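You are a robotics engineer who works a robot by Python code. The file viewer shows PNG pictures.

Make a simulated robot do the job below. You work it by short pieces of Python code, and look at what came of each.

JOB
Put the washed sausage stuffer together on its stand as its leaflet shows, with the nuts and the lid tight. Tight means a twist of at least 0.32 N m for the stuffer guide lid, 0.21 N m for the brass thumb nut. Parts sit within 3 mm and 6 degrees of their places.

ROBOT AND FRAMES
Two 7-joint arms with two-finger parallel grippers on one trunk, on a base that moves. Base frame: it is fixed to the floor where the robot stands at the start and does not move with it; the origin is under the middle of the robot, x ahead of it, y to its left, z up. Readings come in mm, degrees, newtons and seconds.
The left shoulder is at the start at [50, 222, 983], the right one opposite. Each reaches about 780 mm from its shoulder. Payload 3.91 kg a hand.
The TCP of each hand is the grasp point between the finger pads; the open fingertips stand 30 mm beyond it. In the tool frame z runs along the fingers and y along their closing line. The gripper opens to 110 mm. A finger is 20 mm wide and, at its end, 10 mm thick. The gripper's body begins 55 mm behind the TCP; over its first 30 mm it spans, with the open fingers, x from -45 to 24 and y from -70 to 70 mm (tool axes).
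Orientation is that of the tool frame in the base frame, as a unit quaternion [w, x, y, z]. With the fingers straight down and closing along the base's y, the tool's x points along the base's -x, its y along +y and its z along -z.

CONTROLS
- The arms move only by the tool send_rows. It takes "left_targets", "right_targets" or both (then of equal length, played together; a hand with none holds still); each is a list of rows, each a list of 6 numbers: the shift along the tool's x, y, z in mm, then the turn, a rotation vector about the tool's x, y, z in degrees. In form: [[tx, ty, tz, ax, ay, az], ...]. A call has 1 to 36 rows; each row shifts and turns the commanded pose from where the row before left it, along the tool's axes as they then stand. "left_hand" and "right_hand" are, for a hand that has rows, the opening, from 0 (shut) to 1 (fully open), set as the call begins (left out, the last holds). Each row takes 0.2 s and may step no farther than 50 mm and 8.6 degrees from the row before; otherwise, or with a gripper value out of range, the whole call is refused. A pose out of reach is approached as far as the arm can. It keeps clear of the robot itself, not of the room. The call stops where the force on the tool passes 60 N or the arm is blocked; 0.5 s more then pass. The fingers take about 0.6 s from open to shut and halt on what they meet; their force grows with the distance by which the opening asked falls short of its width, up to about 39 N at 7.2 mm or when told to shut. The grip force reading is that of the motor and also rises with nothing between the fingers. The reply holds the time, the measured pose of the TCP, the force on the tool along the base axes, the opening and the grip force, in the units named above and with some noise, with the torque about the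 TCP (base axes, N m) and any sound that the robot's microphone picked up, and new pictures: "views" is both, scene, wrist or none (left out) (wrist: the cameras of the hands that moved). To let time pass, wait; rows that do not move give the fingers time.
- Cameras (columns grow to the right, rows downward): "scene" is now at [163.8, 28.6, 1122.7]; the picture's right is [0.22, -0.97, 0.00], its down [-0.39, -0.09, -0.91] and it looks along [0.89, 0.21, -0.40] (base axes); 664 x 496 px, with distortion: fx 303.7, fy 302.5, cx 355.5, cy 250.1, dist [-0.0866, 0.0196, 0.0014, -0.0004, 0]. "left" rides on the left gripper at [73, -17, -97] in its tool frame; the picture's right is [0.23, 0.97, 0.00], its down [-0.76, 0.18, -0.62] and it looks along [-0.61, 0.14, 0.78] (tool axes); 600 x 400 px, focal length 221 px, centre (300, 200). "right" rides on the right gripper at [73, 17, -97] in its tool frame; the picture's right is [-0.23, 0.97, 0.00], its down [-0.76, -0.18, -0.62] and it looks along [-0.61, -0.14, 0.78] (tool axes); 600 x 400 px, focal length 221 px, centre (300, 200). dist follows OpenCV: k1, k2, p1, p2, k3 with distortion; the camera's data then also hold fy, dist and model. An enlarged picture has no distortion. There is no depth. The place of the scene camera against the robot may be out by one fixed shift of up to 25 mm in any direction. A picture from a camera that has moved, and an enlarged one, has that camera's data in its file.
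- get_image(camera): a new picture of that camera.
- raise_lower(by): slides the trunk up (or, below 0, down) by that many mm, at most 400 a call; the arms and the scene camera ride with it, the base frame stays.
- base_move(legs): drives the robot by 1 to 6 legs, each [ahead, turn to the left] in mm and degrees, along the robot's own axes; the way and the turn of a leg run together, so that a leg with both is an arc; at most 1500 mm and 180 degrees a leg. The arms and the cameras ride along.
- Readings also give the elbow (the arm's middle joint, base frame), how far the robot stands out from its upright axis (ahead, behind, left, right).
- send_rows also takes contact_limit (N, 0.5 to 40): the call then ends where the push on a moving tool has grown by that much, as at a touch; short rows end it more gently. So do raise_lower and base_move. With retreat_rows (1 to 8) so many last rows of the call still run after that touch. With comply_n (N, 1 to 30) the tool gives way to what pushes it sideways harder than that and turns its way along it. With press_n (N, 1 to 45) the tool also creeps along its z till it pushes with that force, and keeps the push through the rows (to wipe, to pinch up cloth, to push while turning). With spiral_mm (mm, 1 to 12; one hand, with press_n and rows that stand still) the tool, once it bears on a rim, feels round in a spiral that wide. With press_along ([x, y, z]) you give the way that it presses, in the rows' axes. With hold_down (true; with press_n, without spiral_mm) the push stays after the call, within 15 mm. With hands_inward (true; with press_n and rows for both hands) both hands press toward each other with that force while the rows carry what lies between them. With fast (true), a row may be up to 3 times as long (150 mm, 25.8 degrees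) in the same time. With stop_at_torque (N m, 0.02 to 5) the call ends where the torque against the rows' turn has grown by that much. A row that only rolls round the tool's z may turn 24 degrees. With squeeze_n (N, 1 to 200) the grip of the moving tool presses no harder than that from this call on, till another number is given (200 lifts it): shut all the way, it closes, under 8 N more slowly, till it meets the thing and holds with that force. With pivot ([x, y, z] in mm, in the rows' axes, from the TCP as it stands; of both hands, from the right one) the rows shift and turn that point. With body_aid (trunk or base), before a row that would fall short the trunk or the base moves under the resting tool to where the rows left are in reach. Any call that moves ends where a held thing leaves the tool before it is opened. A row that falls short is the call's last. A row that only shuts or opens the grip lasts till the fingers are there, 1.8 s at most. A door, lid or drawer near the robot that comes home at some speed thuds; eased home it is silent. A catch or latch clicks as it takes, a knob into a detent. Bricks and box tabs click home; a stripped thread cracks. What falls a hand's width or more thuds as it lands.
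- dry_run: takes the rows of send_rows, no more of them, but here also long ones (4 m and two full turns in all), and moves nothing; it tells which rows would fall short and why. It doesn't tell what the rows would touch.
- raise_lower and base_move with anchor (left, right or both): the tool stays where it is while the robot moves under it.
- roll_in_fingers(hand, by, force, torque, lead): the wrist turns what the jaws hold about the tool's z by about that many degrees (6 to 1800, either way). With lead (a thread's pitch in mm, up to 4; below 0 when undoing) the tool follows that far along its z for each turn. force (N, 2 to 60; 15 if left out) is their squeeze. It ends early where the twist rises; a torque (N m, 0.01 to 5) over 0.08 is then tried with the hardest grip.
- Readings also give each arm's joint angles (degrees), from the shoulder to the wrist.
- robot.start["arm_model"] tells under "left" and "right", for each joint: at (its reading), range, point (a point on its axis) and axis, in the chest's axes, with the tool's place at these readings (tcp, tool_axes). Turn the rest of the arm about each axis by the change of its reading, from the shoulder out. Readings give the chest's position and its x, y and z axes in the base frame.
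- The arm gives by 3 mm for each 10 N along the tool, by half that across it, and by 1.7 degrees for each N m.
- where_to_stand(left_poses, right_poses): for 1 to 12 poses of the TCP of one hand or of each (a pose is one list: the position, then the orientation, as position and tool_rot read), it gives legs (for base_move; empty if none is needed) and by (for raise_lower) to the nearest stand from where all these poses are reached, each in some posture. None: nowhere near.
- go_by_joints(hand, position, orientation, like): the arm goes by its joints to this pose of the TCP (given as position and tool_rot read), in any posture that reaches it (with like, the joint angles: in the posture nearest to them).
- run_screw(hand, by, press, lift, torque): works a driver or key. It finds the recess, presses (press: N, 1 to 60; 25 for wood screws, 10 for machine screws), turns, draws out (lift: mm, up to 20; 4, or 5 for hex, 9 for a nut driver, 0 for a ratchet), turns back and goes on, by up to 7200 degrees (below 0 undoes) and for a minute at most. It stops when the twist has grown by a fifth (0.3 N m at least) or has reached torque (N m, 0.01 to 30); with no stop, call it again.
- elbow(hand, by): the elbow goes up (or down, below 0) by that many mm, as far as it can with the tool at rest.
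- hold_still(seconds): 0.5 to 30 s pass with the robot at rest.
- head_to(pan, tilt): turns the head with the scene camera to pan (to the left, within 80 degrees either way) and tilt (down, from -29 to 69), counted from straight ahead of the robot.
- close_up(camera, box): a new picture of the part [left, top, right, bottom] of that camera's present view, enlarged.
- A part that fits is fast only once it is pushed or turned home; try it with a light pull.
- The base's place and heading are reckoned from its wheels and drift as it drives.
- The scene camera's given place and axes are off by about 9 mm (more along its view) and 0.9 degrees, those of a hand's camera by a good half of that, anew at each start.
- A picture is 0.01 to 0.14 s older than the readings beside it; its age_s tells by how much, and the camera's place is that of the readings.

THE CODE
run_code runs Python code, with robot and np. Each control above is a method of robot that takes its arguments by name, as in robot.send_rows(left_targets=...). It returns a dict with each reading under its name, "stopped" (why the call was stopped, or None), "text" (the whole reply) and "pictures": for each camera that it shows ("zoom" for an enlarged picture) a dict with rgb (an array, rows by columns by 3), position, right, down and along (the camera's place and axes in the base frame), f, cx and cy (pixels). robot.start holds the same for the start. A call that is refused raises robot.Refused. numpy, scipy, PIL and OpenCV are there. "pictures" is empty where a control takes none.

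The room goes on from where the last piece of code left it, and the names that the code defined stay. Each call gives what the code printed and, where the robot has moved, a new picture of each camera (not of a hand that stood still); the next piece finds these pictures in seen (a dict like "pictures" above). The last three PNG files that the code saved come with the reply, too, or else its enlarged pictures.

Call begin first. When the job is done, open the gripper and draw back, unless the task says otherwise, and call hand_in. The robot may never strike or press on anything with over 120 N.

Request:
begin()

```text
The code runs in /workdir/runs/start0.
time_s: 0.0
left_position: [419.4, 327.7, 1099.3]
left_tool_rot: [0.0, 0.0, 1.0, 0.0]
left_ft_force: [0.6, 0.7, -0.6]
left_moment: [0.0, -0.02, 0.01]
left_grip_width: 110.1
left_gripper_force: 0.1
left_joint angles: [-22.7, 140.5, 40.2, 74.2, 133.5, -105.9, 18.5]
left_elbow: [156.3, 403.5, 1194.7]
right_position: [399.8, -52.3, 1087.0]
right_tool_rot: [0.0, 0.001, 1.0, 0.001]
right_ft_force: [0.4, 0.3, -1.3]
right_moment: [0.01, -0.01, -0.03]
right_grip_width: 109.9
right_gripper_force: 0.0
right_joint angles: [123.4, 16.1, -79.5, 75.3, -61.2, 115.2, -111.1]
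right_elbow: [290.7, -285.8, 1146.9]
trunk travel left (down, up): [-225.0, 257.0]
robot x, y, heading: [-3.3, -0.9, -0.2]
stands out: [464.0, 293.0, 473.0, 353.0]
chest position: [0.5, -0.3, 983.0]
chest axes: [[1.0, 0.0, 0.0], [0.0, 1.0, 0.0], [0.0, 0.0, 1.0]]
head pan, tilt: [13.0, 23.8]
at 0 s; pictures: scene, right, left
```

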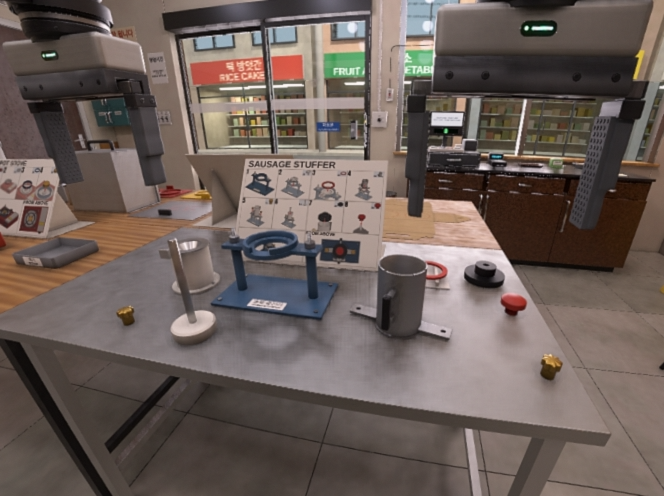

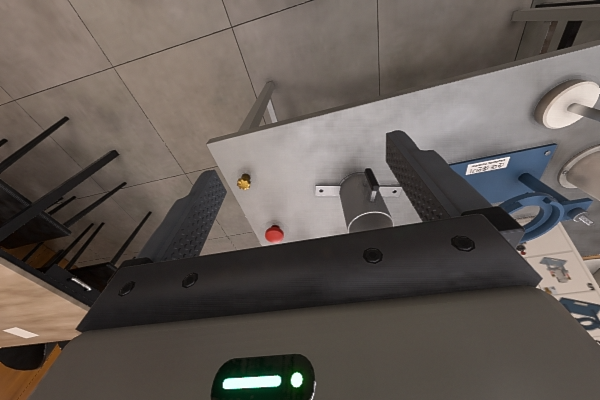

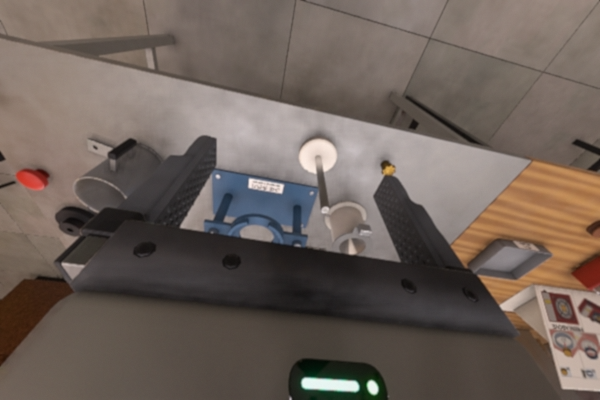

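```python
import cv2, json
from PIL import Image
def save(p,name):
    Image.fromarray(p['rgb']).save(name)
print(robot.start.keys())
print(robot.start['arm_model'])
r=robot.close_up(camera='scene',box=[232,150,397,274]); save(r['pictures']['zoom'],'a.png')
print({k:v for k,v in r['pictures']['zoom'].items() if k!='rgb'}, r['pictures']['zoom']['rgb'].shape)
r=robot.close_up(camera='scene',box=[100,210,350,370]); save(r['pictures']['zoom'],'b.png')
r=robot.close_up(camera='scene',box=[335,230,585,390]); save(r['pictures']['zoom'],'c.png')
```

```text
dict_keys(['stopped', 'text', 'time_s', 'left_position', 'left_tool_rot', 'left_ft_force', 'left_moment', 'left_grip_width', 'left_gripper_force', 'left_joint angles', 'left_elbow', 'right_position', 'right_tool_rot', 'right_ft_force', 'right_moment', 'right_grip_width', 'right_gripper_force', 'right_joint angles', 'right_elbow', 'trunk travel left (down, up)', 'robot x, y, heading', 'stands out', 'chest position', 'chest axes', 'head pan, tilt', 'pictures', 'arm_model'])
{'left': {'at': [-22.67, 140.46, 40.17, 74.21, 133.51, -105.94, 18.53], 'range': [[-66.0, 170.0], [-23.0, 147.0], [-147.0, 147.0], [2.0, 144.0], [-164.0, 164.0], [-115.0, 115.0], [-172.0, 172.0]], 'point': [[50.0, 157.8, 0.0], [50.0, 222.2, 0.0], [76.5, 279.1, 63.5], [155.7, 401.8, 213.4], [240.8, 388.6, 252.0], [419.3, 328.8, 305.8], [419.3, 328.8, 250.8]], 'axis': [[0.0, -1.0, 0.0], [0.9227, 0.0, -0.3854], [-0.2972, -0.6367, -0.7116], [0.4077, 0.5893, -0.6975], [-0.9117, 0.3054, -0.2748], [-0.3177, -0.9482, 0.0004], [-0.0001, 0.0004, 1.0]], 'slides': [False, False, False, False, False, False, False], 'tcp': [419.3, 328.7, 115.8], 'tool_axes': [[-1.0, -0.0001, -0.0001], [-0.0001, 1.0, -0.0004], [0.0001, -0.0004, -1.0]]}, 'right': {'at': [123.4, 16.05, -79.55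, 75.34, -61.23, 115.16, -111.1], 'range': [[-66.0, 170.0], [-23.0, 147.0], [-147.0, 147.0], [2.0, 144.0], [-164.0, 164.0], [-115.0, 115.0], [-172.0, 172.0]], 'point': [[50.0, -157.8, 0.0], [50.0, -222.2, 0.0], [121.6, -246.9, 47.2], [291.3, -285.6, 163.4], [336.2, -218.0, 211.3], [400.1, -52.6, 294.6], [400.1, -52.6, 239.6]], 'axis': [[0.0, -1.0, 0.0], [0.5504, 0.0, -0.8349], [0.8023, -0.2765, 0.529], [-0.5832, -0.1744, 0.7934], [0.3261, 0.8443, 0.4252], [-0.9329, 0.3602, 0.0001], [-0.0001, 0.0001, -1.0]], 'slides': [False, False, False, False, False, False, False], 'tcp': [400.1, -52.6, 104.6], 'tool_axes': [[-1.0, 0.0002, 0.0001], [0.0002, 1.0, 0.0001], [-0.0001, 0.0001, -1.0]]}}
{'position': array([ 163.8,   28.6, 1122.7]), 'right': array([ 0.2246, -0.9745,  0.    ]), 'down': array([-0.3939, -0.0908, -0.9147]), 'along': array([ 0.8913,  0.2054, -0.4042]), 'f': 1187.7, 'cx': 497.0, 'cy': 403.1, 'age_s': 0.037} (498, 664, 3)
at 0 s; pictures: a.png, b.png, c.png
```

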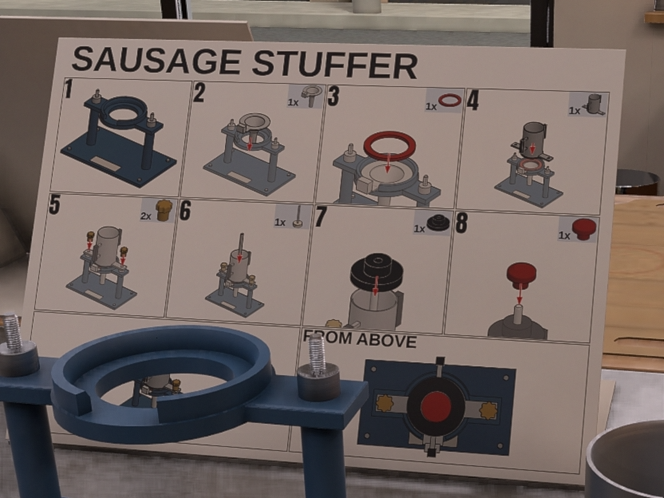

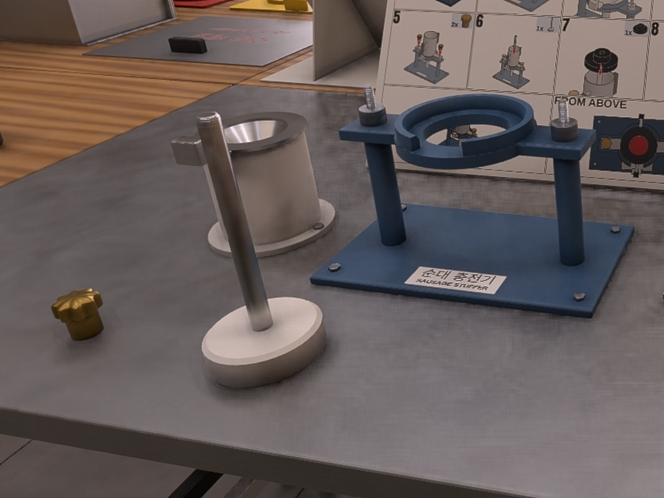

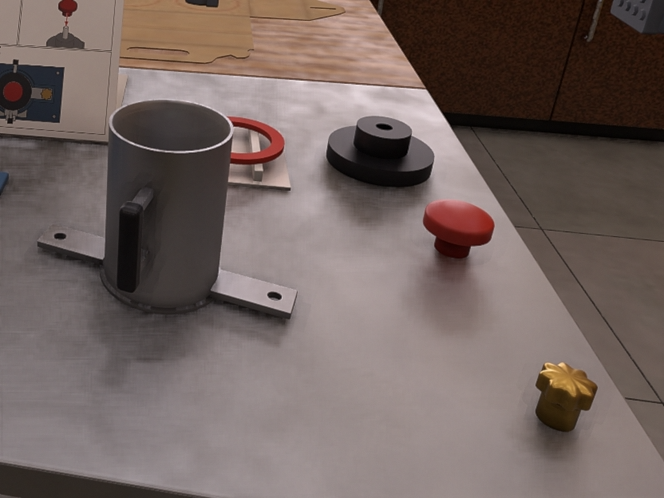

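```python
def zoom(cam,box,name=None):
    r=robot.close_up(camera=cam,box=[int(b) for b in box]); p=r['pictures']['zoom']
    if name: save(p,name)
    return p
zoom('scene',[240,165,320,225],'a.png')
zoom('scene',[310,165,390,225],'b.png')
zoom('scene',[305,215,385,275],'c.png')
```

```text
at 0 s; pictures: a.png, b.png, c.png
```

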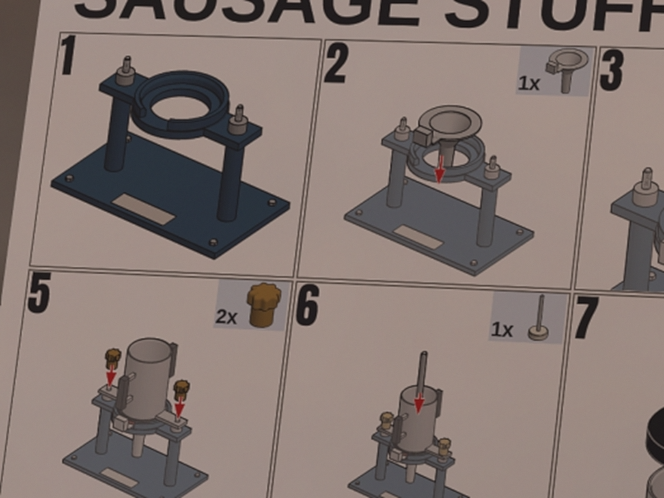

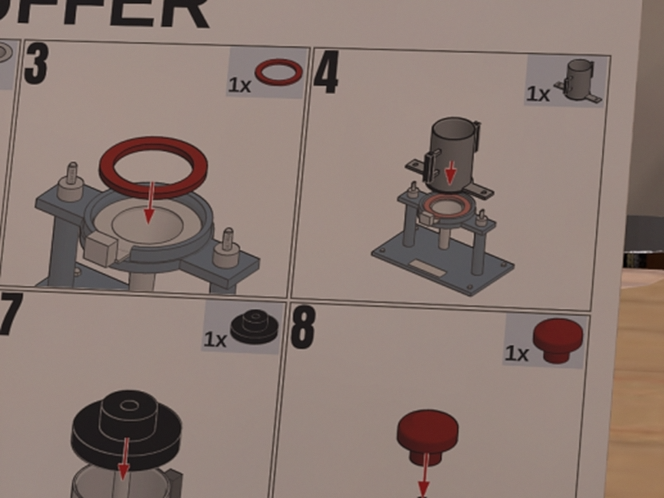

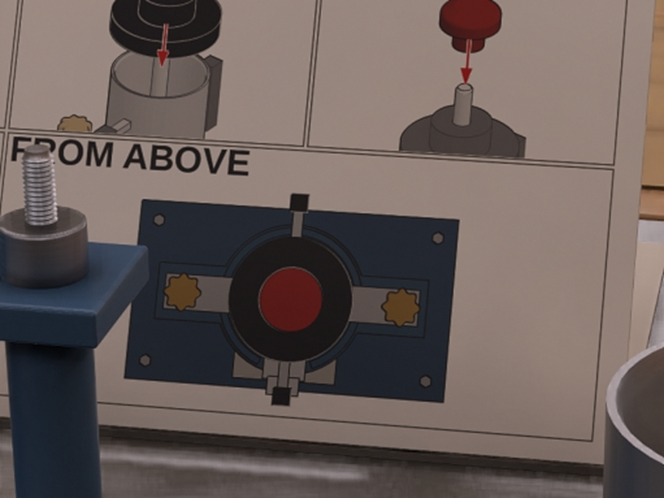

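```python
from scipy.spatial.transform import Rotation as Rot
from scipy.optimize import least_squares
np.set_printoptions(precision=2,suppress=True,linewidth=150)
S=robot.start['pictures']
print({k:v for k,v in S['scene'].items() if k!='rgb'})
print({k:v for k,v in S['left'].items() if k!='rgb'})
def ray(p,u,v):
    fx=p['f']; fy=p.get('fy',fx)
    if p.get('dist') is not None and np.any(np.array(p['dist'])!=0):
        K=np.array([[fx,0,p['cx']],[0,fy,p['cy']],[0,0,1.]])
        x,y=cv2.undistortPoints(np.array([[[u,v]]],float),K,np.array(p['dist'],float))[0,0]
    else: x=(u-p['cx'])/fx; y=(v-p['cy'])/fy
    d=np.array(p['right'])*x+np.array(p['down'])*y+np.array(p['along'])
    return np.array(p['position'],float),d/np.linalg.norm(d)
def proj(p,X):
    X=np.atleast_2d(np.array(X,float))-np.array(p['position'])
    c=np.stack([X@np.array(p['right']),X@np.array(p['down']),X@np.array(p['along'])],1)
    x=c[:,0]/c[:,2]; y=c[:,1]/c[:,2]
    if p.get('dist') is not None:
        k1,k2,p1,p2,k3=p['dist']; r2=x*x+y*y; g=1+k1*r2+k2*r2*r2+k3*r2**3
        x,y=x*g+2*p1*x*y+p2*(r2+2*x*x), y*g+p1*(r2+2*y*y)+2*p2*x*y
    o=np.stack([p['f']*x+p['cx'],p.get('fy',p['f'])*y+p['cy']],1)
    return o[0] if len(o)==1 else o
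def onz(p,u,v,z):
    o,d=ray(p,u,v); return o+d*(z-o[2])/d[2]
def tri(obs):
    A=np.zeros((3,3));b=np.zeros(3);rs=[ray(*o) for o in obs]
    for o,d in rs:
        M=np.eye(3)-np.outer(d,d);A+=M;b+=M@o
    X=np.linalg.solve(A,b)
    return X,np.array([np.linalg.norm(np.cross(X-o,d)) for o,d in rs])
sc,L,Rr=S['scene'],S['left'],S['right']
print('nutL',tri([(sc,125,312),(L,388,168)]))
print('nutR',tri([(sc,551,362),(Rr,244,183)]))
print('knob',tri([(sc,514,299),(Rr,274,235),(L,31,179)]))
print('rodtop',tri([(sc,172,240),(L,325,210)]))
print('rodbase',tri([(sc,192,320),(L,318,158),(Rr,572,108)]))
print('label',tri([(sc,266,304),(L,266,186),(Rr,488,166)]))
print('earR',tri([(sc,442,332),(Rr,322,191)]))
print('earL',tri([(sc,359,310),(Rr,394,191),(L,95,146)]))
```

```text
{'position': array([ 163.8,   28.6, 1122.7]), 'right': array([ 0.22, -0.97,  0.  ]), 'down': array([-0.39, -0.09, -0.91]), 'along': array([ 0.89,  0.21, -0.4 ]), 'f': 303.7, 'cx': 355.5, 'cy': 250.1, 'fy': 302.5, 'dist': array([-0.09,  0.02,  0.  , -0.  ,  0.  ]), 'model': 'radial', 'age_s': 0.037}
{'position': array([ 345.6,  311.8, 1197.3]), 'right': array([-0.23,  0.97, -0.  ]), 'down': array([0.76, 0.18, 0.62]), 'along': array([ 0.61,  0.14, -0.78]), 'f': 220.8, 'cx': 300.0, 'cy': 200.0, 'age_s': 0.036}
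nutL (array([519.45, 548.85, 796.03]), array([13.97, 13.97]))
nutR (array([ 571.8 , -207.58,  775.46]), array([12.22, 12.22]))
knob (array([ 722.84, -182.1 ,  800.61]), array([16.  , 12.73,  5.34]))
rodtop (array([527.69, 399.24, 956.36]), array([13.31, 13.31]))
rodbase (array([538.76, 403.4 , 789.03]), array([19.  , 10.54,  8.99]))
label (array([642.59, 309.17, 773.69]), array([20.28, 10.86, 10.32]))
earR (array([667.94, -43.85, 730.48]), array([12.62, 12.62]))
earL (array([536.75,  76.11, 897.15]), array([44.47, 28.44, 18.38]))
at 0 s; pictures: none, as the robot has not moved
```

```python
import time
for uv in [(0,330),(300,380),(610,436),(500,249),(180,228)]:
    print(uv,onz(sc,*uv,760))
for n,uv in dict(lid=(484,278),gasket=(432,275),funnelbase=(196,285),standFL=(211,304),standFR=(321,317),standBR=(339,285),barrel=(399,322),knob=(513,312),nutR=(548,375),nutL=(127,322),pl=(194,332)).items(): print(n,onz(sc,*uv,760))
r=robot.head_to(pan=0,tilt=60); print(r['text'])
```

```text
(0, 330) [429.98 806.79 760.  ]
(300, 380) [469.65 185.16 760.  ]
(610, 436) [ 462.78 -236.84  760.  ]
(500, 249) [1071.17 -213.49  760.  ]
(180, 228) [1016.62  885.86  760.  ]
lid [ 868.24 -136.01  760.  ]
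gasket [855.89  -8.51 760.  ]
funnelbase [676.88 537.9  760.  ]
standFL [615.73 449.86 760.  ]
standFR [628.52 205.62 760.  ]
standBR [756.85 204.97 760.  ]
barrel [646.86  53.78 760.  ]
knob [ 728.79 -173.88  760.  ]
nutR [ 558.82 -189.93  760.  ]
nutL [517.18 575.88 760.  ]
pl [526.58 421.49 760.  ]
time_s: 1.4
left_position: [419.4, 327.7, 1099.3]
left_tool_rot: [0.0, 0.0, 1.0, 0.0]
left_ft_force: [-0.1, 1.2, 0.0]
left_moment: [-0.02, 0.01, 0.0]
left_grip_width: 110.1
left_gripper_force: 0.0
left_joint angles: [-22.7, 140.5, 40.2, 74.2, 133.5, -105.9, 18.5]
left_elbow: [156.3, 403.5, 1194.7]
right_position: [399.8, -52.3, 1087.0]
right_tool_rot: [0.0, 0.001, 1.0, 0.001]
right_ft_force: [0.0, -0.2, -0.4]
right_moment: [0.01, 0.0, -0.03]
right_grip_width: 109.9
right_gripper_force: 0.1
right_joint angles: [123.4, 16.1, -79.5, 75.3, -61.2, 115.2, -111.1]
right_elbow: [290.7, -285.8, 1146.9]
trunk travel left (down, up): [-225.0, 257.0]
robot x, y, heading: [-3.3, -0.9, -0.2]
stands out: [464.0, 293.0, 473.0, 353.0]
chest position: [0.5, -0.3, 983.0]
chest axes: [[1.0, 0.0, 0.0], [0.0, 1.0, 0.0], [0.0, 0.0, 1.0]]
head pan, tilt: [-0.1, 59.9]
at 1 s; pictures: scene
```

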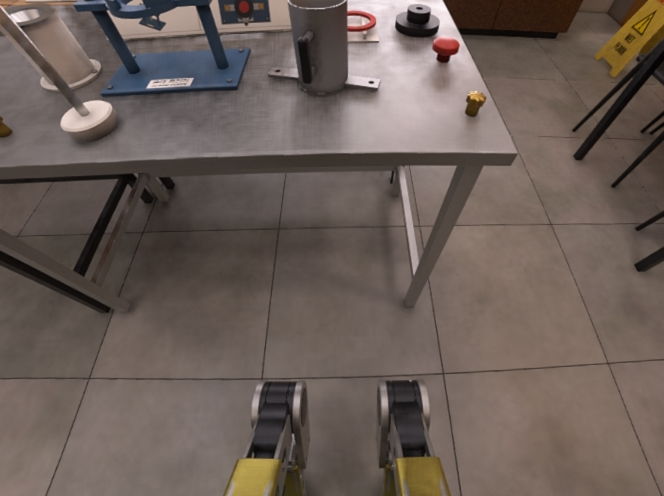

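```python
R0=np.diag([-1.,1,-1])
def Rz(a): return Rot.from_euler('z',a,degrees=True).as_matrix()
def Ry(a): return Rot.from_euler('y',a,degrees=True).as_matrix()
def Rx(a): return Rot.from_euler('x',a,degrees=True).as_matrix()
def q_of(R):
    q=Rot.from_matrix(R).as_quat(); return [float(q[3]),float(q[0]),float(q[1]),float(q[2])]
def R_of(q): return Rot.from_quat([q[1],q[2],q[3],q[0]]).as_matrix()
q=q_of(R0)
Lp=[[670,520,880],[700,320,880],[520,560,780],[530,410,900],[700,320,1170]]
Rp=[[850,-10,780],[860,-140,790],[560,-195,780],[650,50,860],[700,320,900],[700,320,1150]]
r=robot.where_to_stand(left_poses=[p+q for p in Lp],right_poses=[p+q for p in Rp]); print(r['text'])
```

```text
legs: [[0.0, 26.6], [335.4, 0.0], [0.0, -11.6]]
by: 100.0
at 1 s; pictures: scene
```

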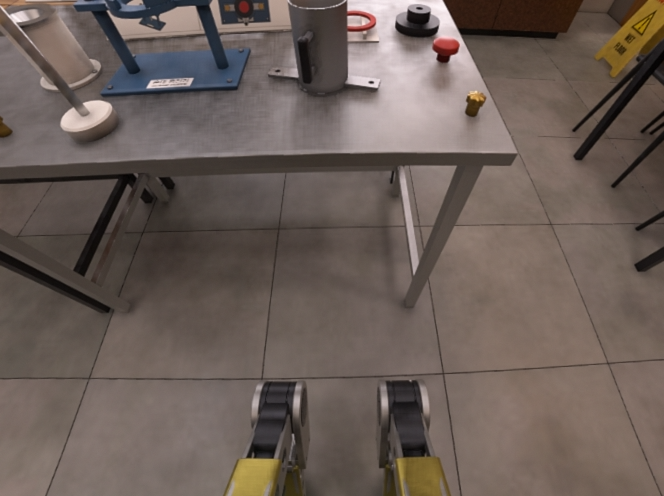

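```python
AM=robot.start['arm_model']
def fk(hand,qd):
    m=AM[hand]; R=np.eye(3); t=np.zeros(3); pts=[]
    for i in range(7):
        a=np.array(m['axis'][i]); a=a/np.linalg.norm(a); p=np.array(m['point'][i])
        pts.append(R@p+t)
        Ri=Rot.from_rotvec(a*np.radians(qd[i]-m['at'][i])).as_matrix()
        t=t+R@(p-Ri@p); R=R@Ri
    return R@np.array(m['tcp'])+t, R@np.array(m['tool_axes']).T, np.array(pts)
def ik(hand,P,R,q0,chest,Rc=np.eye(3),margin=4,w=0.02):
    rg=np.array(AM[hand]['range']); lo=rg[:,0]+margin; hi=rg[:,1]-margin
    Pc=Rc.T@(np.array(P)-chest); Rcc=Rc.T@R
    q0=np.clip(np.array(q0,float),lo+.01,hi-.01)
    def f(q):
        p,r,_=fk(hand,q)
        return np.r_[p-Pc,Rot.from_matrix(r@Rcc.T).as_rotvec()*300,w*(q-q0)]
    s=least_squares(f,q0,bounds=(lo,hi),max_nfev=60)
    return s.x,np.linalg.norm(s.fun[:6])
for h in('left','right'):
    print(fk(h,AM[h]['at'])[2])
    print(fk(h,[0,0,0,2,0,0,0]))
r=robot.head_to(pan=0,tilt=69)
p=r['pictures']['scene']; print({k:v for k,v in p.items() if k!='rgb'})
```

```text
[[ 50.  157.8   0. ]
 [ 50.  222.2   0. ]
 [ 76.5 279.1  63.5]
 [155.7 401.8 213.4]
 [240.8 388.6 252. ]
 [419.3 328.8 305.8]
 [419.3 328.8 250.8]]
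(array([  66.66,  222.03, -776.03]), array([[-1.  , -0.  ,  0.03],
       [-0.  ,  1.  ,  0.  ],
       [-0.03,  0.  , -1.  ]]), array([[  50.  ,  157.8 ,    0.  ],
       [  50.  ,  222.2 ,    0.  ],
       [  49.98,  222.12,  -89.29],
       [  69.98,  222.07, -297.61],
       [  53.2 ,  222.08, -390.48],
       [  60.04,  222.05, -586.14],
       [  61.95,  222.07, -641.11]]))
[[  50.  -157.8    0. ]
 [  50.  -222.2    0. ]
 [ 121.6 -246.9   47.2]
 [ 291.3 -285.6  163.4]
 [ 336.2 -218.   211.3]
 [ 400.1  -52.6  294.6]
 [ 400.1  -52.6  239.6]]
(array([  66.65, -222.21, -775.96]), array([[-1.  ,  0.  ,  0.03],
       [ 0.  ,  1.  , -0.  ],
       [-0.03, -0.  , -1.  ]]), array([[  50.  , -157.8 ,    0.  ],
       [  50.  , -222.2 ,    0.  ],
       [  49.99, -222.23,  -89.24],
       [  69.98, -222.2 , -297.57],
       [  53.19, -222.23, -390.29],
       [  60.01, -222.2 , -586.08],
       [  61.93, -222.19, -641.05]]))
{'position': array([ 109.8,   -0. , 1041.5]), 'right': array([-0., -1.,  0.]), 'down': array([-0.93,  0.  , -0.36]), 'along': array([ 0.36, -0.  , -0.93]), 'f': 303.7, 'cx': 355.5, 'cy': 250.1, 'fy': 302.5, 'dist': array([-0.09,  0.02,  0.  , -0.  ,  0.  ]), 'model': 'radial', 'age_s': 0.028}
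at 3 s; pictures: scene
```

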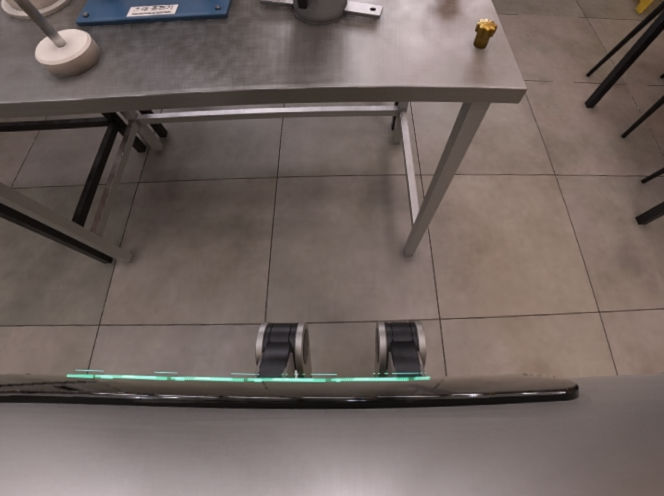

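```python
r=robot.raise_lower(by=100); print(r['stopped'],r['chest position'])
r=robot.head_to(pan=0,tilt=50)
r=robot.base_move(legs=[[0,33],[200,0]]); print(r['text'])
```

```text
None [0.5, -0.3, 1084.0]
time_s: 9.0
left_position: [330.3, 611.8, 1199.2]
left_tool_rot: [0.0, -0.291, 0.957, 0.0]
left_ft_force: [0.9, 0.2, -0.1]
left_moment: [-0.03, 0.0, -0.02]
left_grip_width: 110.1
left_gripper_force: 0.0
left_joint angles: [-22.7, 140.4, 40.1, 74.2, 133.5, -105.9, 18.5]
left_elbow: [69.6, 528.6, 1294.7]
right_position: [525.5, 284.4, 1187.3]
right_tool_rot: [0.001, -0.289, 0.957, 0.0]
right_ft_force: [0.9, 0.2, -0.6]
right_moment: [0.03, 0.0, -0.03]
right_grip_width: 109.9
right_gripper_force: 0.1
right_joint angles: [123.3, 16.1, -79.5, 75.4, -61.3, 115.2, -111.1]
right_elbow: [561.9, 31.1, 1244.9]
trunk travel left (down, up): [-325.0, 157.0]
robot x, y, heading: [164.1, 100.5, 33.6]
stands out: [465.0, 293.0, 474.0, 353.0]
chest position: [162.7, 107.2, 1083.4]
chest axes: [[0.8324, 0.5541, -0.0002], [-0.5541, 0.8324, 0.0], [0.0002, 0.0001, 1.0]]
head pan, tilt: [-0.1, 50.0]
at 9 s; pictures: scene, right, left
```

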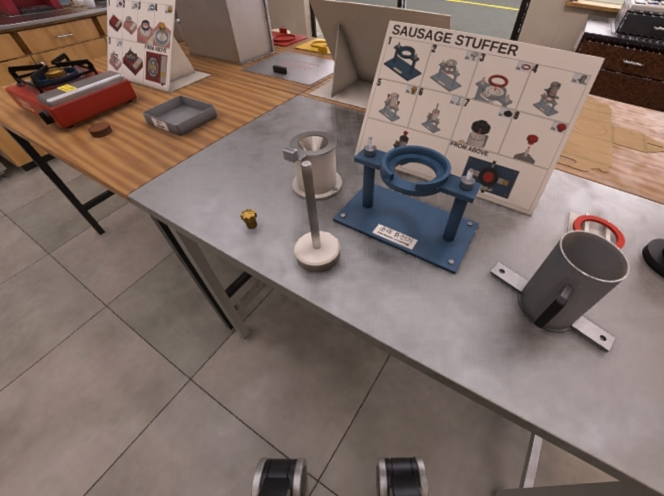

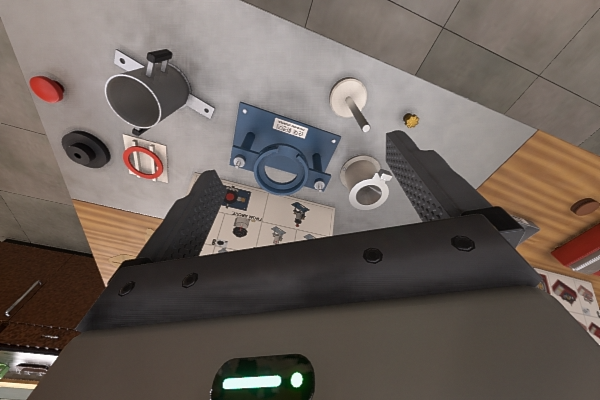

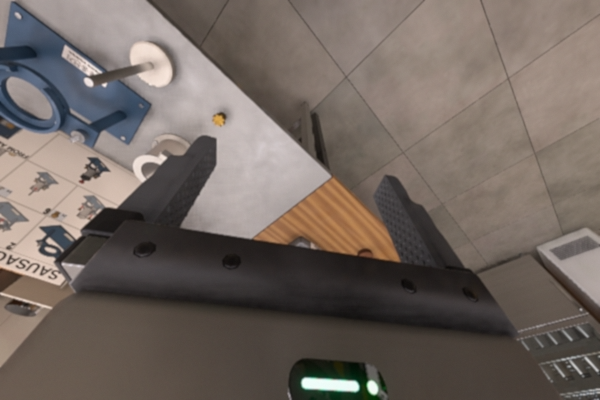

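```python
r=robot.base_move(legs=[[115,0],[0,-33.6]]); print(r['text'])
```

```text
time_s: 11.9
left_position: [675.5, 500.6, 1198.6]
left_tool_rot: [0.0, -0.001, 1.0, 0.0]
left_ft_force: [-0.1, 0.5, 0.5]
left_moment: [-0.03, 0.0, -0.02]
left_grip_width: 110.1
left_gripper_force: 0.1
left_joint angles: [-22.7, 140.4, 40.1, 74.2, 133.5, -106.0, 18.4]
left_elbow: [413.1, 573.1, 1293.9]
right_position: [657.4, 117.3, 1187.2]
right_tool_rot: [0.0, -0.001, 1.0, 0.0]
right_ft_force: [0.5, 0.0, 0.4]
right_moment: [0.01, 0.0, -0.02]
right_grip_width: 109.9
right_gripper_force: 0.1
right_joint angles: [123.3, 16.1, -79.5, 75.5, -61.3, 115.2, -111.1]
right_elbow: [551.5, -116.1, 1247.1]
trunk travel left (down, up): [-325.0, 157.0]
robot x, y, heading: [259.5, 167.6, 0.2]
stands out: [464.0, 293.0, 474.0, 353.0]
chest position: [258.2, 169.4, 1083.6]
chest axes: [[1.0, 0.0033, 0.0], [-0.0033, 1.0, -0.0002], [0.0, 0.0002, 1.0]]
head pan, tilt: [-0.1, 50.0]
at 12 s; pictures: scene, right, left
```

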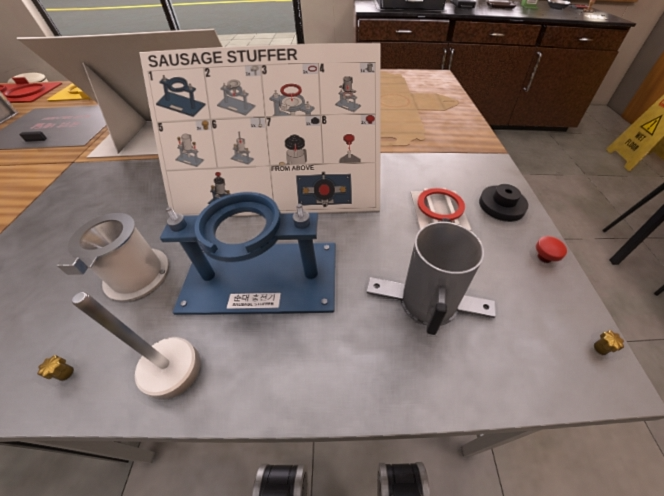

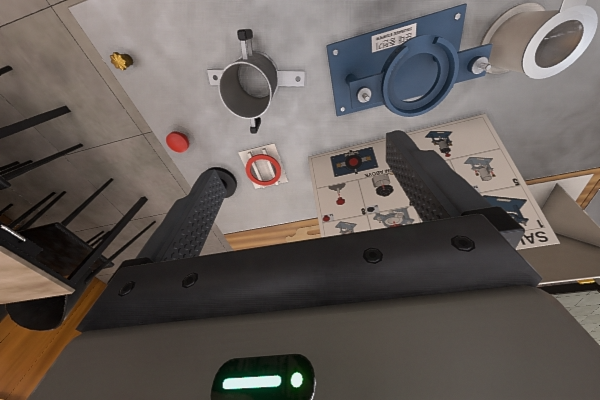

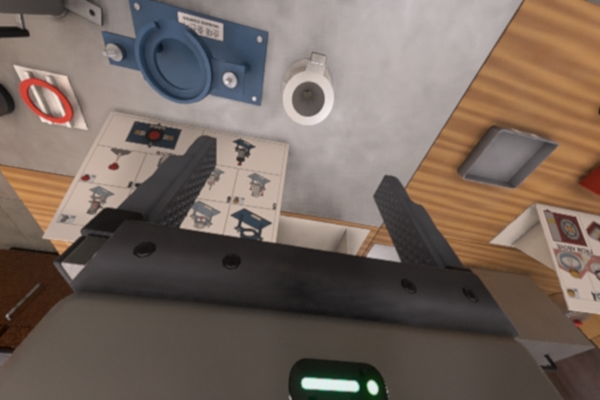

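```python
zoom('scene',[155,160,325,290],'a.png')
zoom('scene',[45,200,185,305],'b.png')
zoom('scene',[180,160,260,220],'c.png')
```

```text
at 12 s; pictures: a.png, b.png, c.png
```

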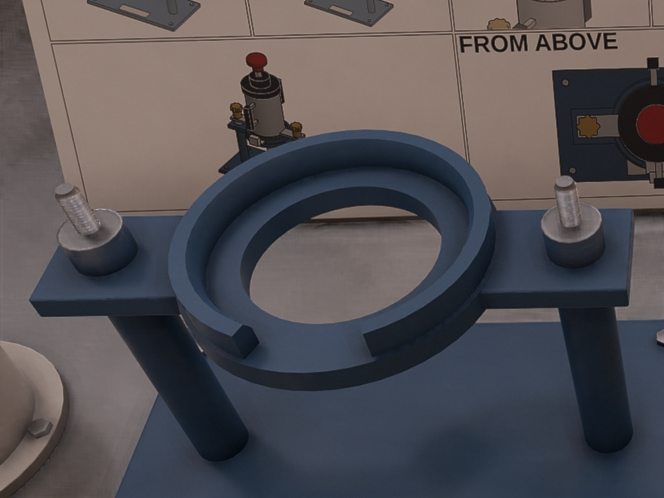

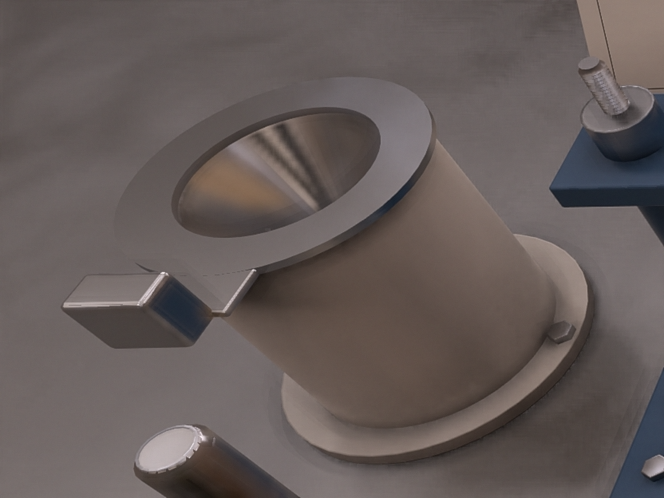

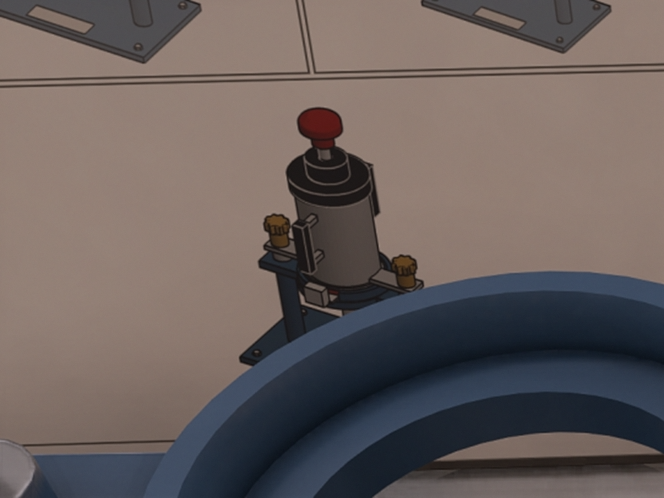

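```python
zoom('scene',[400,170,540,275],'a.png')
zoom('scene',[355,210,515,340],'b.png')
zoom('scene',[255,60,385,160],'c.png')
```

```text
at 12 s; pictures: a.png, b.png, c.png
```

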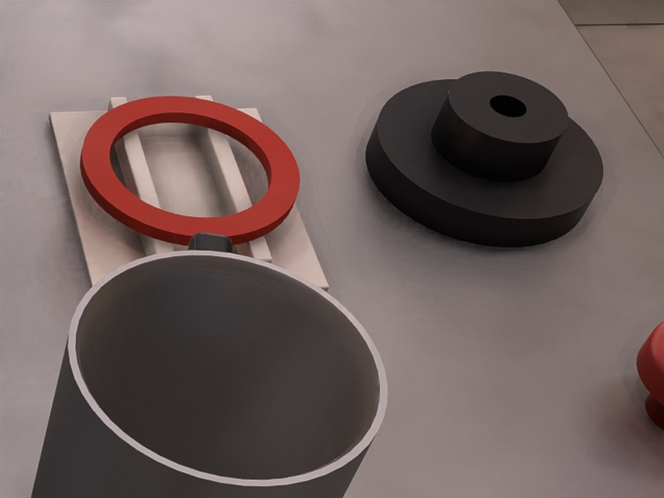

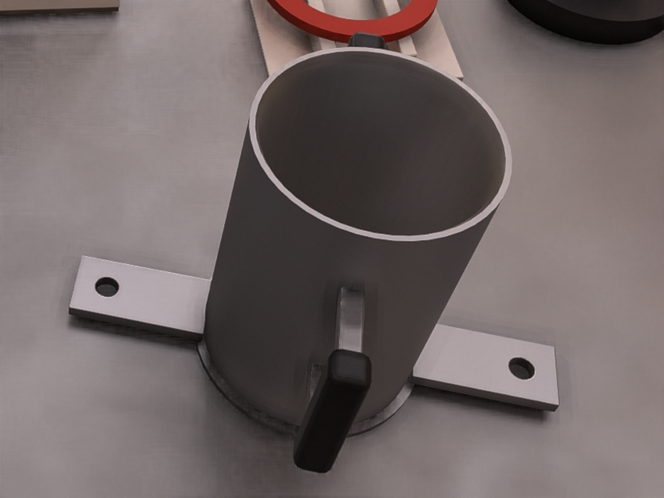

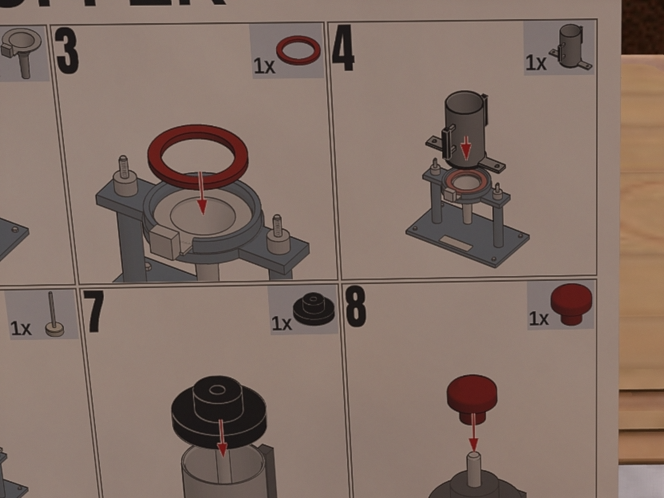

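```python
st={}
def upd(r):
    for k,v in r.items():
        if k not in('pictures','text'): st[k]=v
    return r
upd(r)
print(st['left_position'],st['left_tool_rot'])
def pose(h): return np.array(st[h+'_position'],float),R_of(st[h+'_tool_rot'])
def rows_path(P,R,wps,step=25,astep=6,ease=True):
    rows=[]
    for (P1,R1) in wps:
        P1=np.array(P1,float); rv=Rot.from_matrix(R.T@R1).as_rotvec()
        d=np.linalg.norm(P1-P); a=np.degrees(np.linalg.norm(rv))
        n=max(1,int(np.ceil(max(d/step,a/astep))))
        if ease and n>=3:
            w=np.array([0.4]+[1]*n+[0.4])
        else: w=np.ones(n)
        s=np.cumsum(w)/w.sum()
        Pa,Ra=P,R
        for si in s:
            Pb=P+(P1-P)*si; Rb=R@Rot.from_rotvec(rv*si).as_matrix()
            rows.append([float(x) for x in np.r_[Ra.T@(Pb-Pa),np.degrees(Rot.from_matrix(Ra.T@Rb).as_rotvec())]])
            Pa,Ra=Pb,Rb
        P,R=P1,R1
    return rows
def brief(h):
    P,R=pose(h)
    e=Rot.from_matrix(R@R0.T).as_euler('ZYX',degrees=True)
    print(h,'P',P,'yaw,pitch,roll',e,'F',np.array(st[h+'_ft_force']),'M',np.array(st[h+'_moment']),'w',st[h+'_grip_width'],'gf',st[h+'_gripper_force'],'stop:',st['stopped'])
def send(h,rows,grip=None,**kw):
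    a={h+'_targets':rows}
    if grip is not None: a[h+'_hand']=float(grip)
    return upd(robot.send_rows(**a,**kw))
def extra(r):
    keys=('time_s','left_','right_','trunk','robot x','stands','chest','head')
    for l in r['text'].split('\n'):
        if not l.startswith(keys): print('   >>',l)
def goto(h,P1,R1=None,step=25,astep=6,grip=None,check=True,quiet=False,**kw):
    P,R=pose(h)
    if R1 is None: R1=R
    rows=rows_path(P,R,[(P1,R1)],step,astep)
    for i in range(0,len(rows),36):
        if check:
            d=robot.dry_run(**{h+'_targets':rows[i:i+36]})
            if 'short' in d['text'] and 'no row' not in d['text'].lower(): 
                print('DRY:',d['text']); raise RuntimeError('dry run')
        r=send(h,rows[i:i+36],grip=grip,**kw); extra(r)
        if r['stopped']: break
    if not quiet: brief(h)
    return r
P,R=pose('right')
print(robot.dry_run(right_targets=rows_path(P,R,[([600,150,1150],R0)])))
print(robot.dry_run(right_targets=rows_path(P,R,[([900,450,1150],R0)])))
```

```text
[675.5, 500.6, 1198.6] [0.0, -0.001, 1.0, 0.0]
{'stopped': None, 'text': 'every row is in reach', 'every row is in reach': '', 'pictures': {}}
{'stopped': None, 'text': 'right hand would fall short: row 7, 8, 9, 10, 11, 12, 13, 14, 15, 16, 17, 18, 19 (row 7: joint 6 at its end (1 is at the shoulder); short by 12.0 mm and 0.0 degrees; no clear posture reaches the last pose from here; with body_aid the robot looks for a place from which the rows are in reach)', 'right hand would fall short': 'row 7, 8, 9, 10, 11, 12, 13, 14, 15, 16, 17, 18, 19 (row 7: joint 6 at its end (1 is at the shoulder); short by 12.0 mm and 0.0 degrees; no clear posture reaches the last pose from here; with body_aid the robot looks for a place from which the rows are in reach)', 'pictures': {}}
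at 12 s; pictures: scene
```

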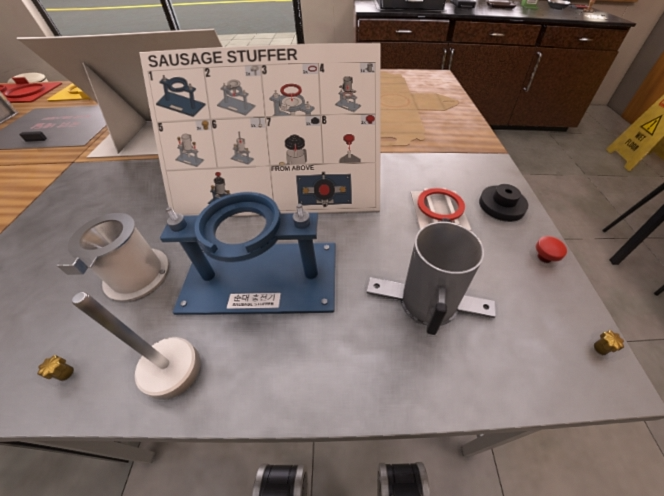

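```python
def goto(h,P1,R1=None,step=25,astep=6,grip=None,check=True,quiet=False,**kw):
    P,R=pose(h)
    if R1 is None: R1=R
    rows=rows_path(P,R,[(P1,R1)],step,astep)
    if check:
        rr=rows if len(rows)<=36 else rows_path(P,R,[(P1,R1)],step*len(rows)/30,astep*len(rows)/30)
        d=robot.dry_run(**{h+'_targets':rr})
        if 'every row is in reach' not in d['text']:
            print('DRY:',d['text']); raise RuntimeError('dry run')
    for i in range(0,len(rows),36):
        r=send(h,rows[i:i+36],grip=grip,**kw); extra(r)
        if r['stopped']: break
    if not quiet: brief(h)
    return r
def box_at(p,X,w):
    u,v=proj(p,X); H,W=p['rgb'].shape[:2]; hh=w*H/W
    l=np.clip(u-w/2,0,W-w); t=np.clip(v-hh/2,0,H-hh)
    return [int(round(l)),int(round(t)),int(round(l+w)),int(round(t+hh))]
def full(cam):
    r=robot.get_image(camera=cam); return r['pictures'][cam]
goto('left',[620,620,1200],R0)
CAL={'left':[],'right':[]}
def calshot(h):
    p=full(h); out=[]
    for X in ([830,290,860],[680,320,800]):
        out.append(zoom(h,box_at(p,X,240)))
    CAL[h].append(dict(pose=pose(h),full=p,z=out))
t=time.time()
goto('right',[660,200,1120],R0); calshot('right'); print(time.time()-t)
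save(CAL['right'][-1]['z'][0],'a.png');save(CAL['right'][-1]['z'][1],'b.png')
print({k:v for k,v in CAL['right'][-1]['z'][0].items() if k!='rgb'})
print(st['right_joint angles'],st['left_joint angles'])
```

```text
>> left joints allow a turn about the tool's z of: [170.0, -180.0]
left P [ 619.8  620.3 1199.6] yaw,pitch,roll [ 0.11 -0.11 -0.11] F [ 0.  -0.7  0.1] M [0.03 0.03 0.  ] w 110.1 gf 0.0 stop: None
   >> right joints allow a turn about the tool's z of: [260.0, -70.0]
right P [ 661.9  199.9 1120.1] yaw,pitch,roll [0. 0. 0.] F [-0.3 -0.4 -0.2] M [-0.01 -0.02  0.  ] w 109.9 gf 0.0 stop: None
4.95915150642395
{'position': array([ 587.4,  217.5, 1217.5]), 'right': array([ 0.22,  0.97, -0.  ]), 'down': array([ 0.76, -0.17,  0.62]), 'along': array([ 0.61, -0.14, -0.78]), 'f': 552.0, 'cx': 135.0, 'cy': 267.5, 'age_s': 0.047}
[124.5, 5.6, -92.5, 74.5, -56.9, 99.8, -108.9] [-9.2, 129.8, 25.7, 73.2, 126.2, -111.1, 2.6]
at 16 s; pictures: scene, right, left, a.png, b.png
```

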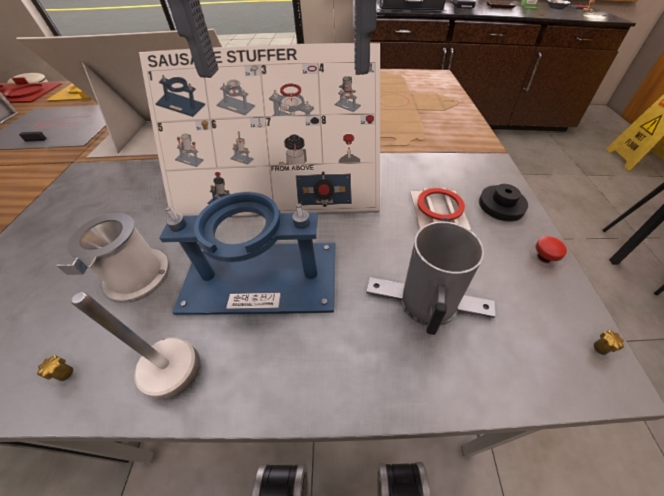

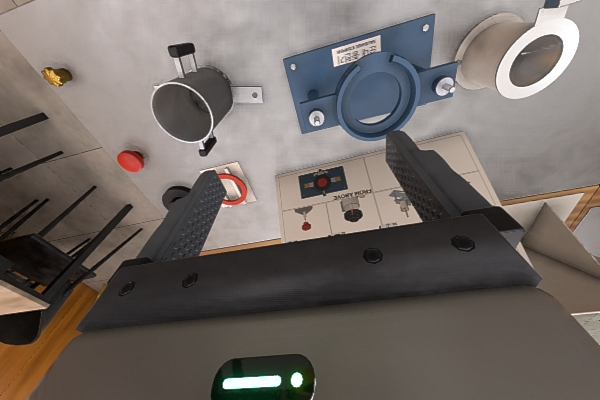

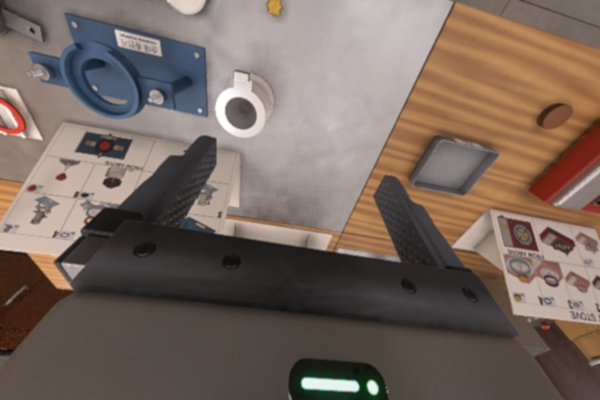

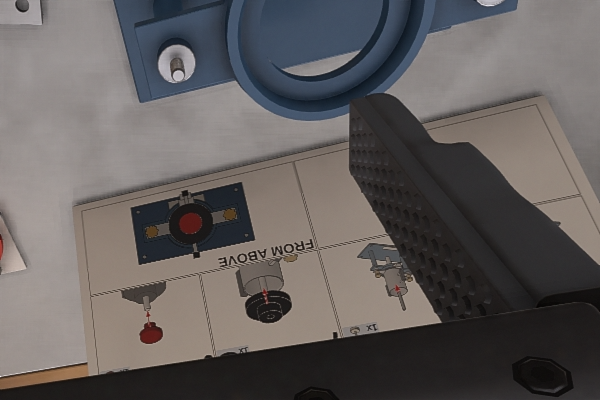

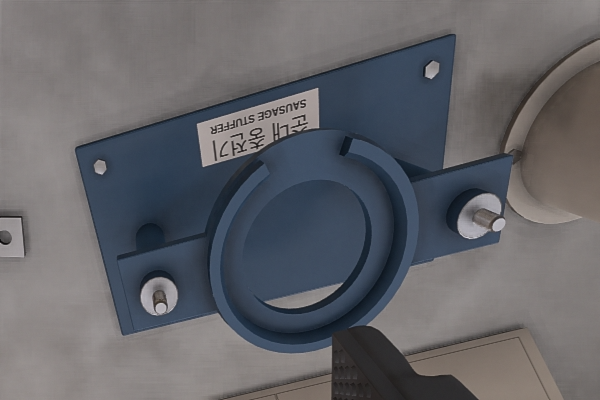

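```python
def Rt(yaw=0,pitch=0,roll=0): return Rz(yaw)@Ry(pitch)@Rx(roll)@R0
views=[([620,280,1080],Rt(30,-20)),([600,300,1100],Rt(-20,-28)),([640,150,1060],Rt(55,-10)),([680,280,1060],Rt(0,8)),([620,100,1050],Rt(15,-25,22)),([690,250,1080],Rt(90,0)),([640,220,1060],Rt(0,-35))]
for P,R in views:
    try:
        goto('right',P,R); calshot('right'); print(st['right_joint angles'])
    except RuntimeError as e: print('skip',P)
def mosaic(ims,name,cols=3,s=1):
    ims=[cv2.resize(i,None,fx=s,fy=s,interpolation=cv2.INTER_AREA) for i in ims]
    H=max(i.shape[0] for i in ims);W=max(i.shape[1] for i in ims)
    rows=(len(ims)+cols-1)//cols; M=np.zeros((rows*H,cols*W,3),np.uint8)
    for k,i in enumerate(ims): M[k//cols*H:k//cols*H+i.shape[0],k%cols*W:k%cols*W+i.shape[1]]=i
    Image.fromarray(M).save(name)
mosaic([z['rgb'] for c in CAL['right'] for z in c['z']],'a.png',4,0.5)
for c in CAL['right']:
    P,R=c['pose']; p=c['full']; Rc=np.stack([p['right'],p['down'],p['along']],1)
    print(R.T@(p['position']-P), np.degrees(Rot.from_matrix(R.T@Rc).as_rotvec()), p['position']-c['z'][0]['position'])
```

```text
>> right joints allow a turn about the tool's z of: [170.0, -50.0]
right P [ 618.7  280.1 1079.5] yaw,pitch,roll [ 30.29 -19.86  -0.25] F [-0.6  0.   0.1] M [0.   0.01 0.04] w 109.9 gf 0.1 stop: None
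[124.4, 1.6, -90.0, 93.2, -73.3, 79.9, -117.0]
   >> right joints allow a turn about the tool's z of: [10.0, -100.0]
right P [ 600.   299.6 1100.8] yaw,pitch,roll [-20.02 -28.17   0.28] F [ 1.7  0.  -0.4] M [0.   0.01 0.  ] w 109.9 gf 0.0 stop: None
[131.9, -14.5, -90.1, 80.4, -74.1, 97.8, -67.3]
   >> right joints allow a turn about the tool's z of: [360.0, -20.0]
right P [ 640.3  150.4 1059.8] yaw,pitch,roll [ 54.88 -10.06  -0.05] F [ 0.  -0.5  0. ] M [ 0.   -0.01  0.  ] w 109.9 gf 0.0 stop: None
[109.6, 23.5, -80.8, 103.3, -73.0, 92.9, -151.7]
   >> right joints allow a turn about the tool's z of: [280.0, -60.0]
right P [ 679.4  280.3 1061.3] yaw,pitch,roll [-0.23  8.49 -0.02] F [ 0.5  0.  -0.3] M [0.02 0.   0.02] w 109.9 gf 0.2 stop: None
[112.3, -12.2, -89.5, 51.3, -62.1, 103.4, -112.7]
   >> right joints allow a turn about the tool's z of: [290.0, -50.0]
right P [ 619.4  100.1 1047.6] yaw,pitch,roll [ 14.91 -25.43  22.05] F [-0.2  0.3  0.3] M [0.03 0.   0.03] w 109.9 gf 0.0 stop: None
[108.6, 49.3, -81.8, 128.0, -79.9, 69.3, -116.9]
DRY: right hand would fall short: row 12, 13, 14, 15 (row 12: joint 7 at its end (1 is at the shoulder); short by 12.0 mm and 6.0 degrees; another posture of the arm reaches the last pose; with body_aid the robot looks for a place from which the rows are in reach)
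skip [690, 250, 1080]
   >> right joints allow a turn about the tool's z of: [250.0, -90.0]
right P [ 640.4  218.4 1061.4] yaw,pitch,roll [  0.13 -34.8   -0.04] F [-0.1 -0.2  0.5] M [0.02 0.04 0.01] w 109.9 gf 0.1 stop: None
[122.9, 6.7, -92.0, 108.1, -92.5, 88.6, -78.5]
[ 74.5  17.6 -97.4] [-27.42 -34.56  98.53] [0. 0. 0.]
[ 73.22  17.07 -97.97] [-27.45 -34.46  98.82] [0. 0. 0.]
[ 74.67  18.42 -98.89] [-27.41 -34.51  98.73] [0. 0. 0.]
[ 71.62  19.16 -96.51] [-27.52 -34.58  98.78] [0. 0. 0.]
[ 73.29  16.34 -95.63] [-27.49 -34.35  98.7 ] [0. 0. 0.]
[ 72.63  17.46 -97.68] [-27.39 -34.51  98.68] [0. 0. 0.]
[ 72.73  18.2  -96.97] [-27.47 -34.6   98.69] [0. 0. 0.]
at 31 s; pictures: scene, right, a.png
```

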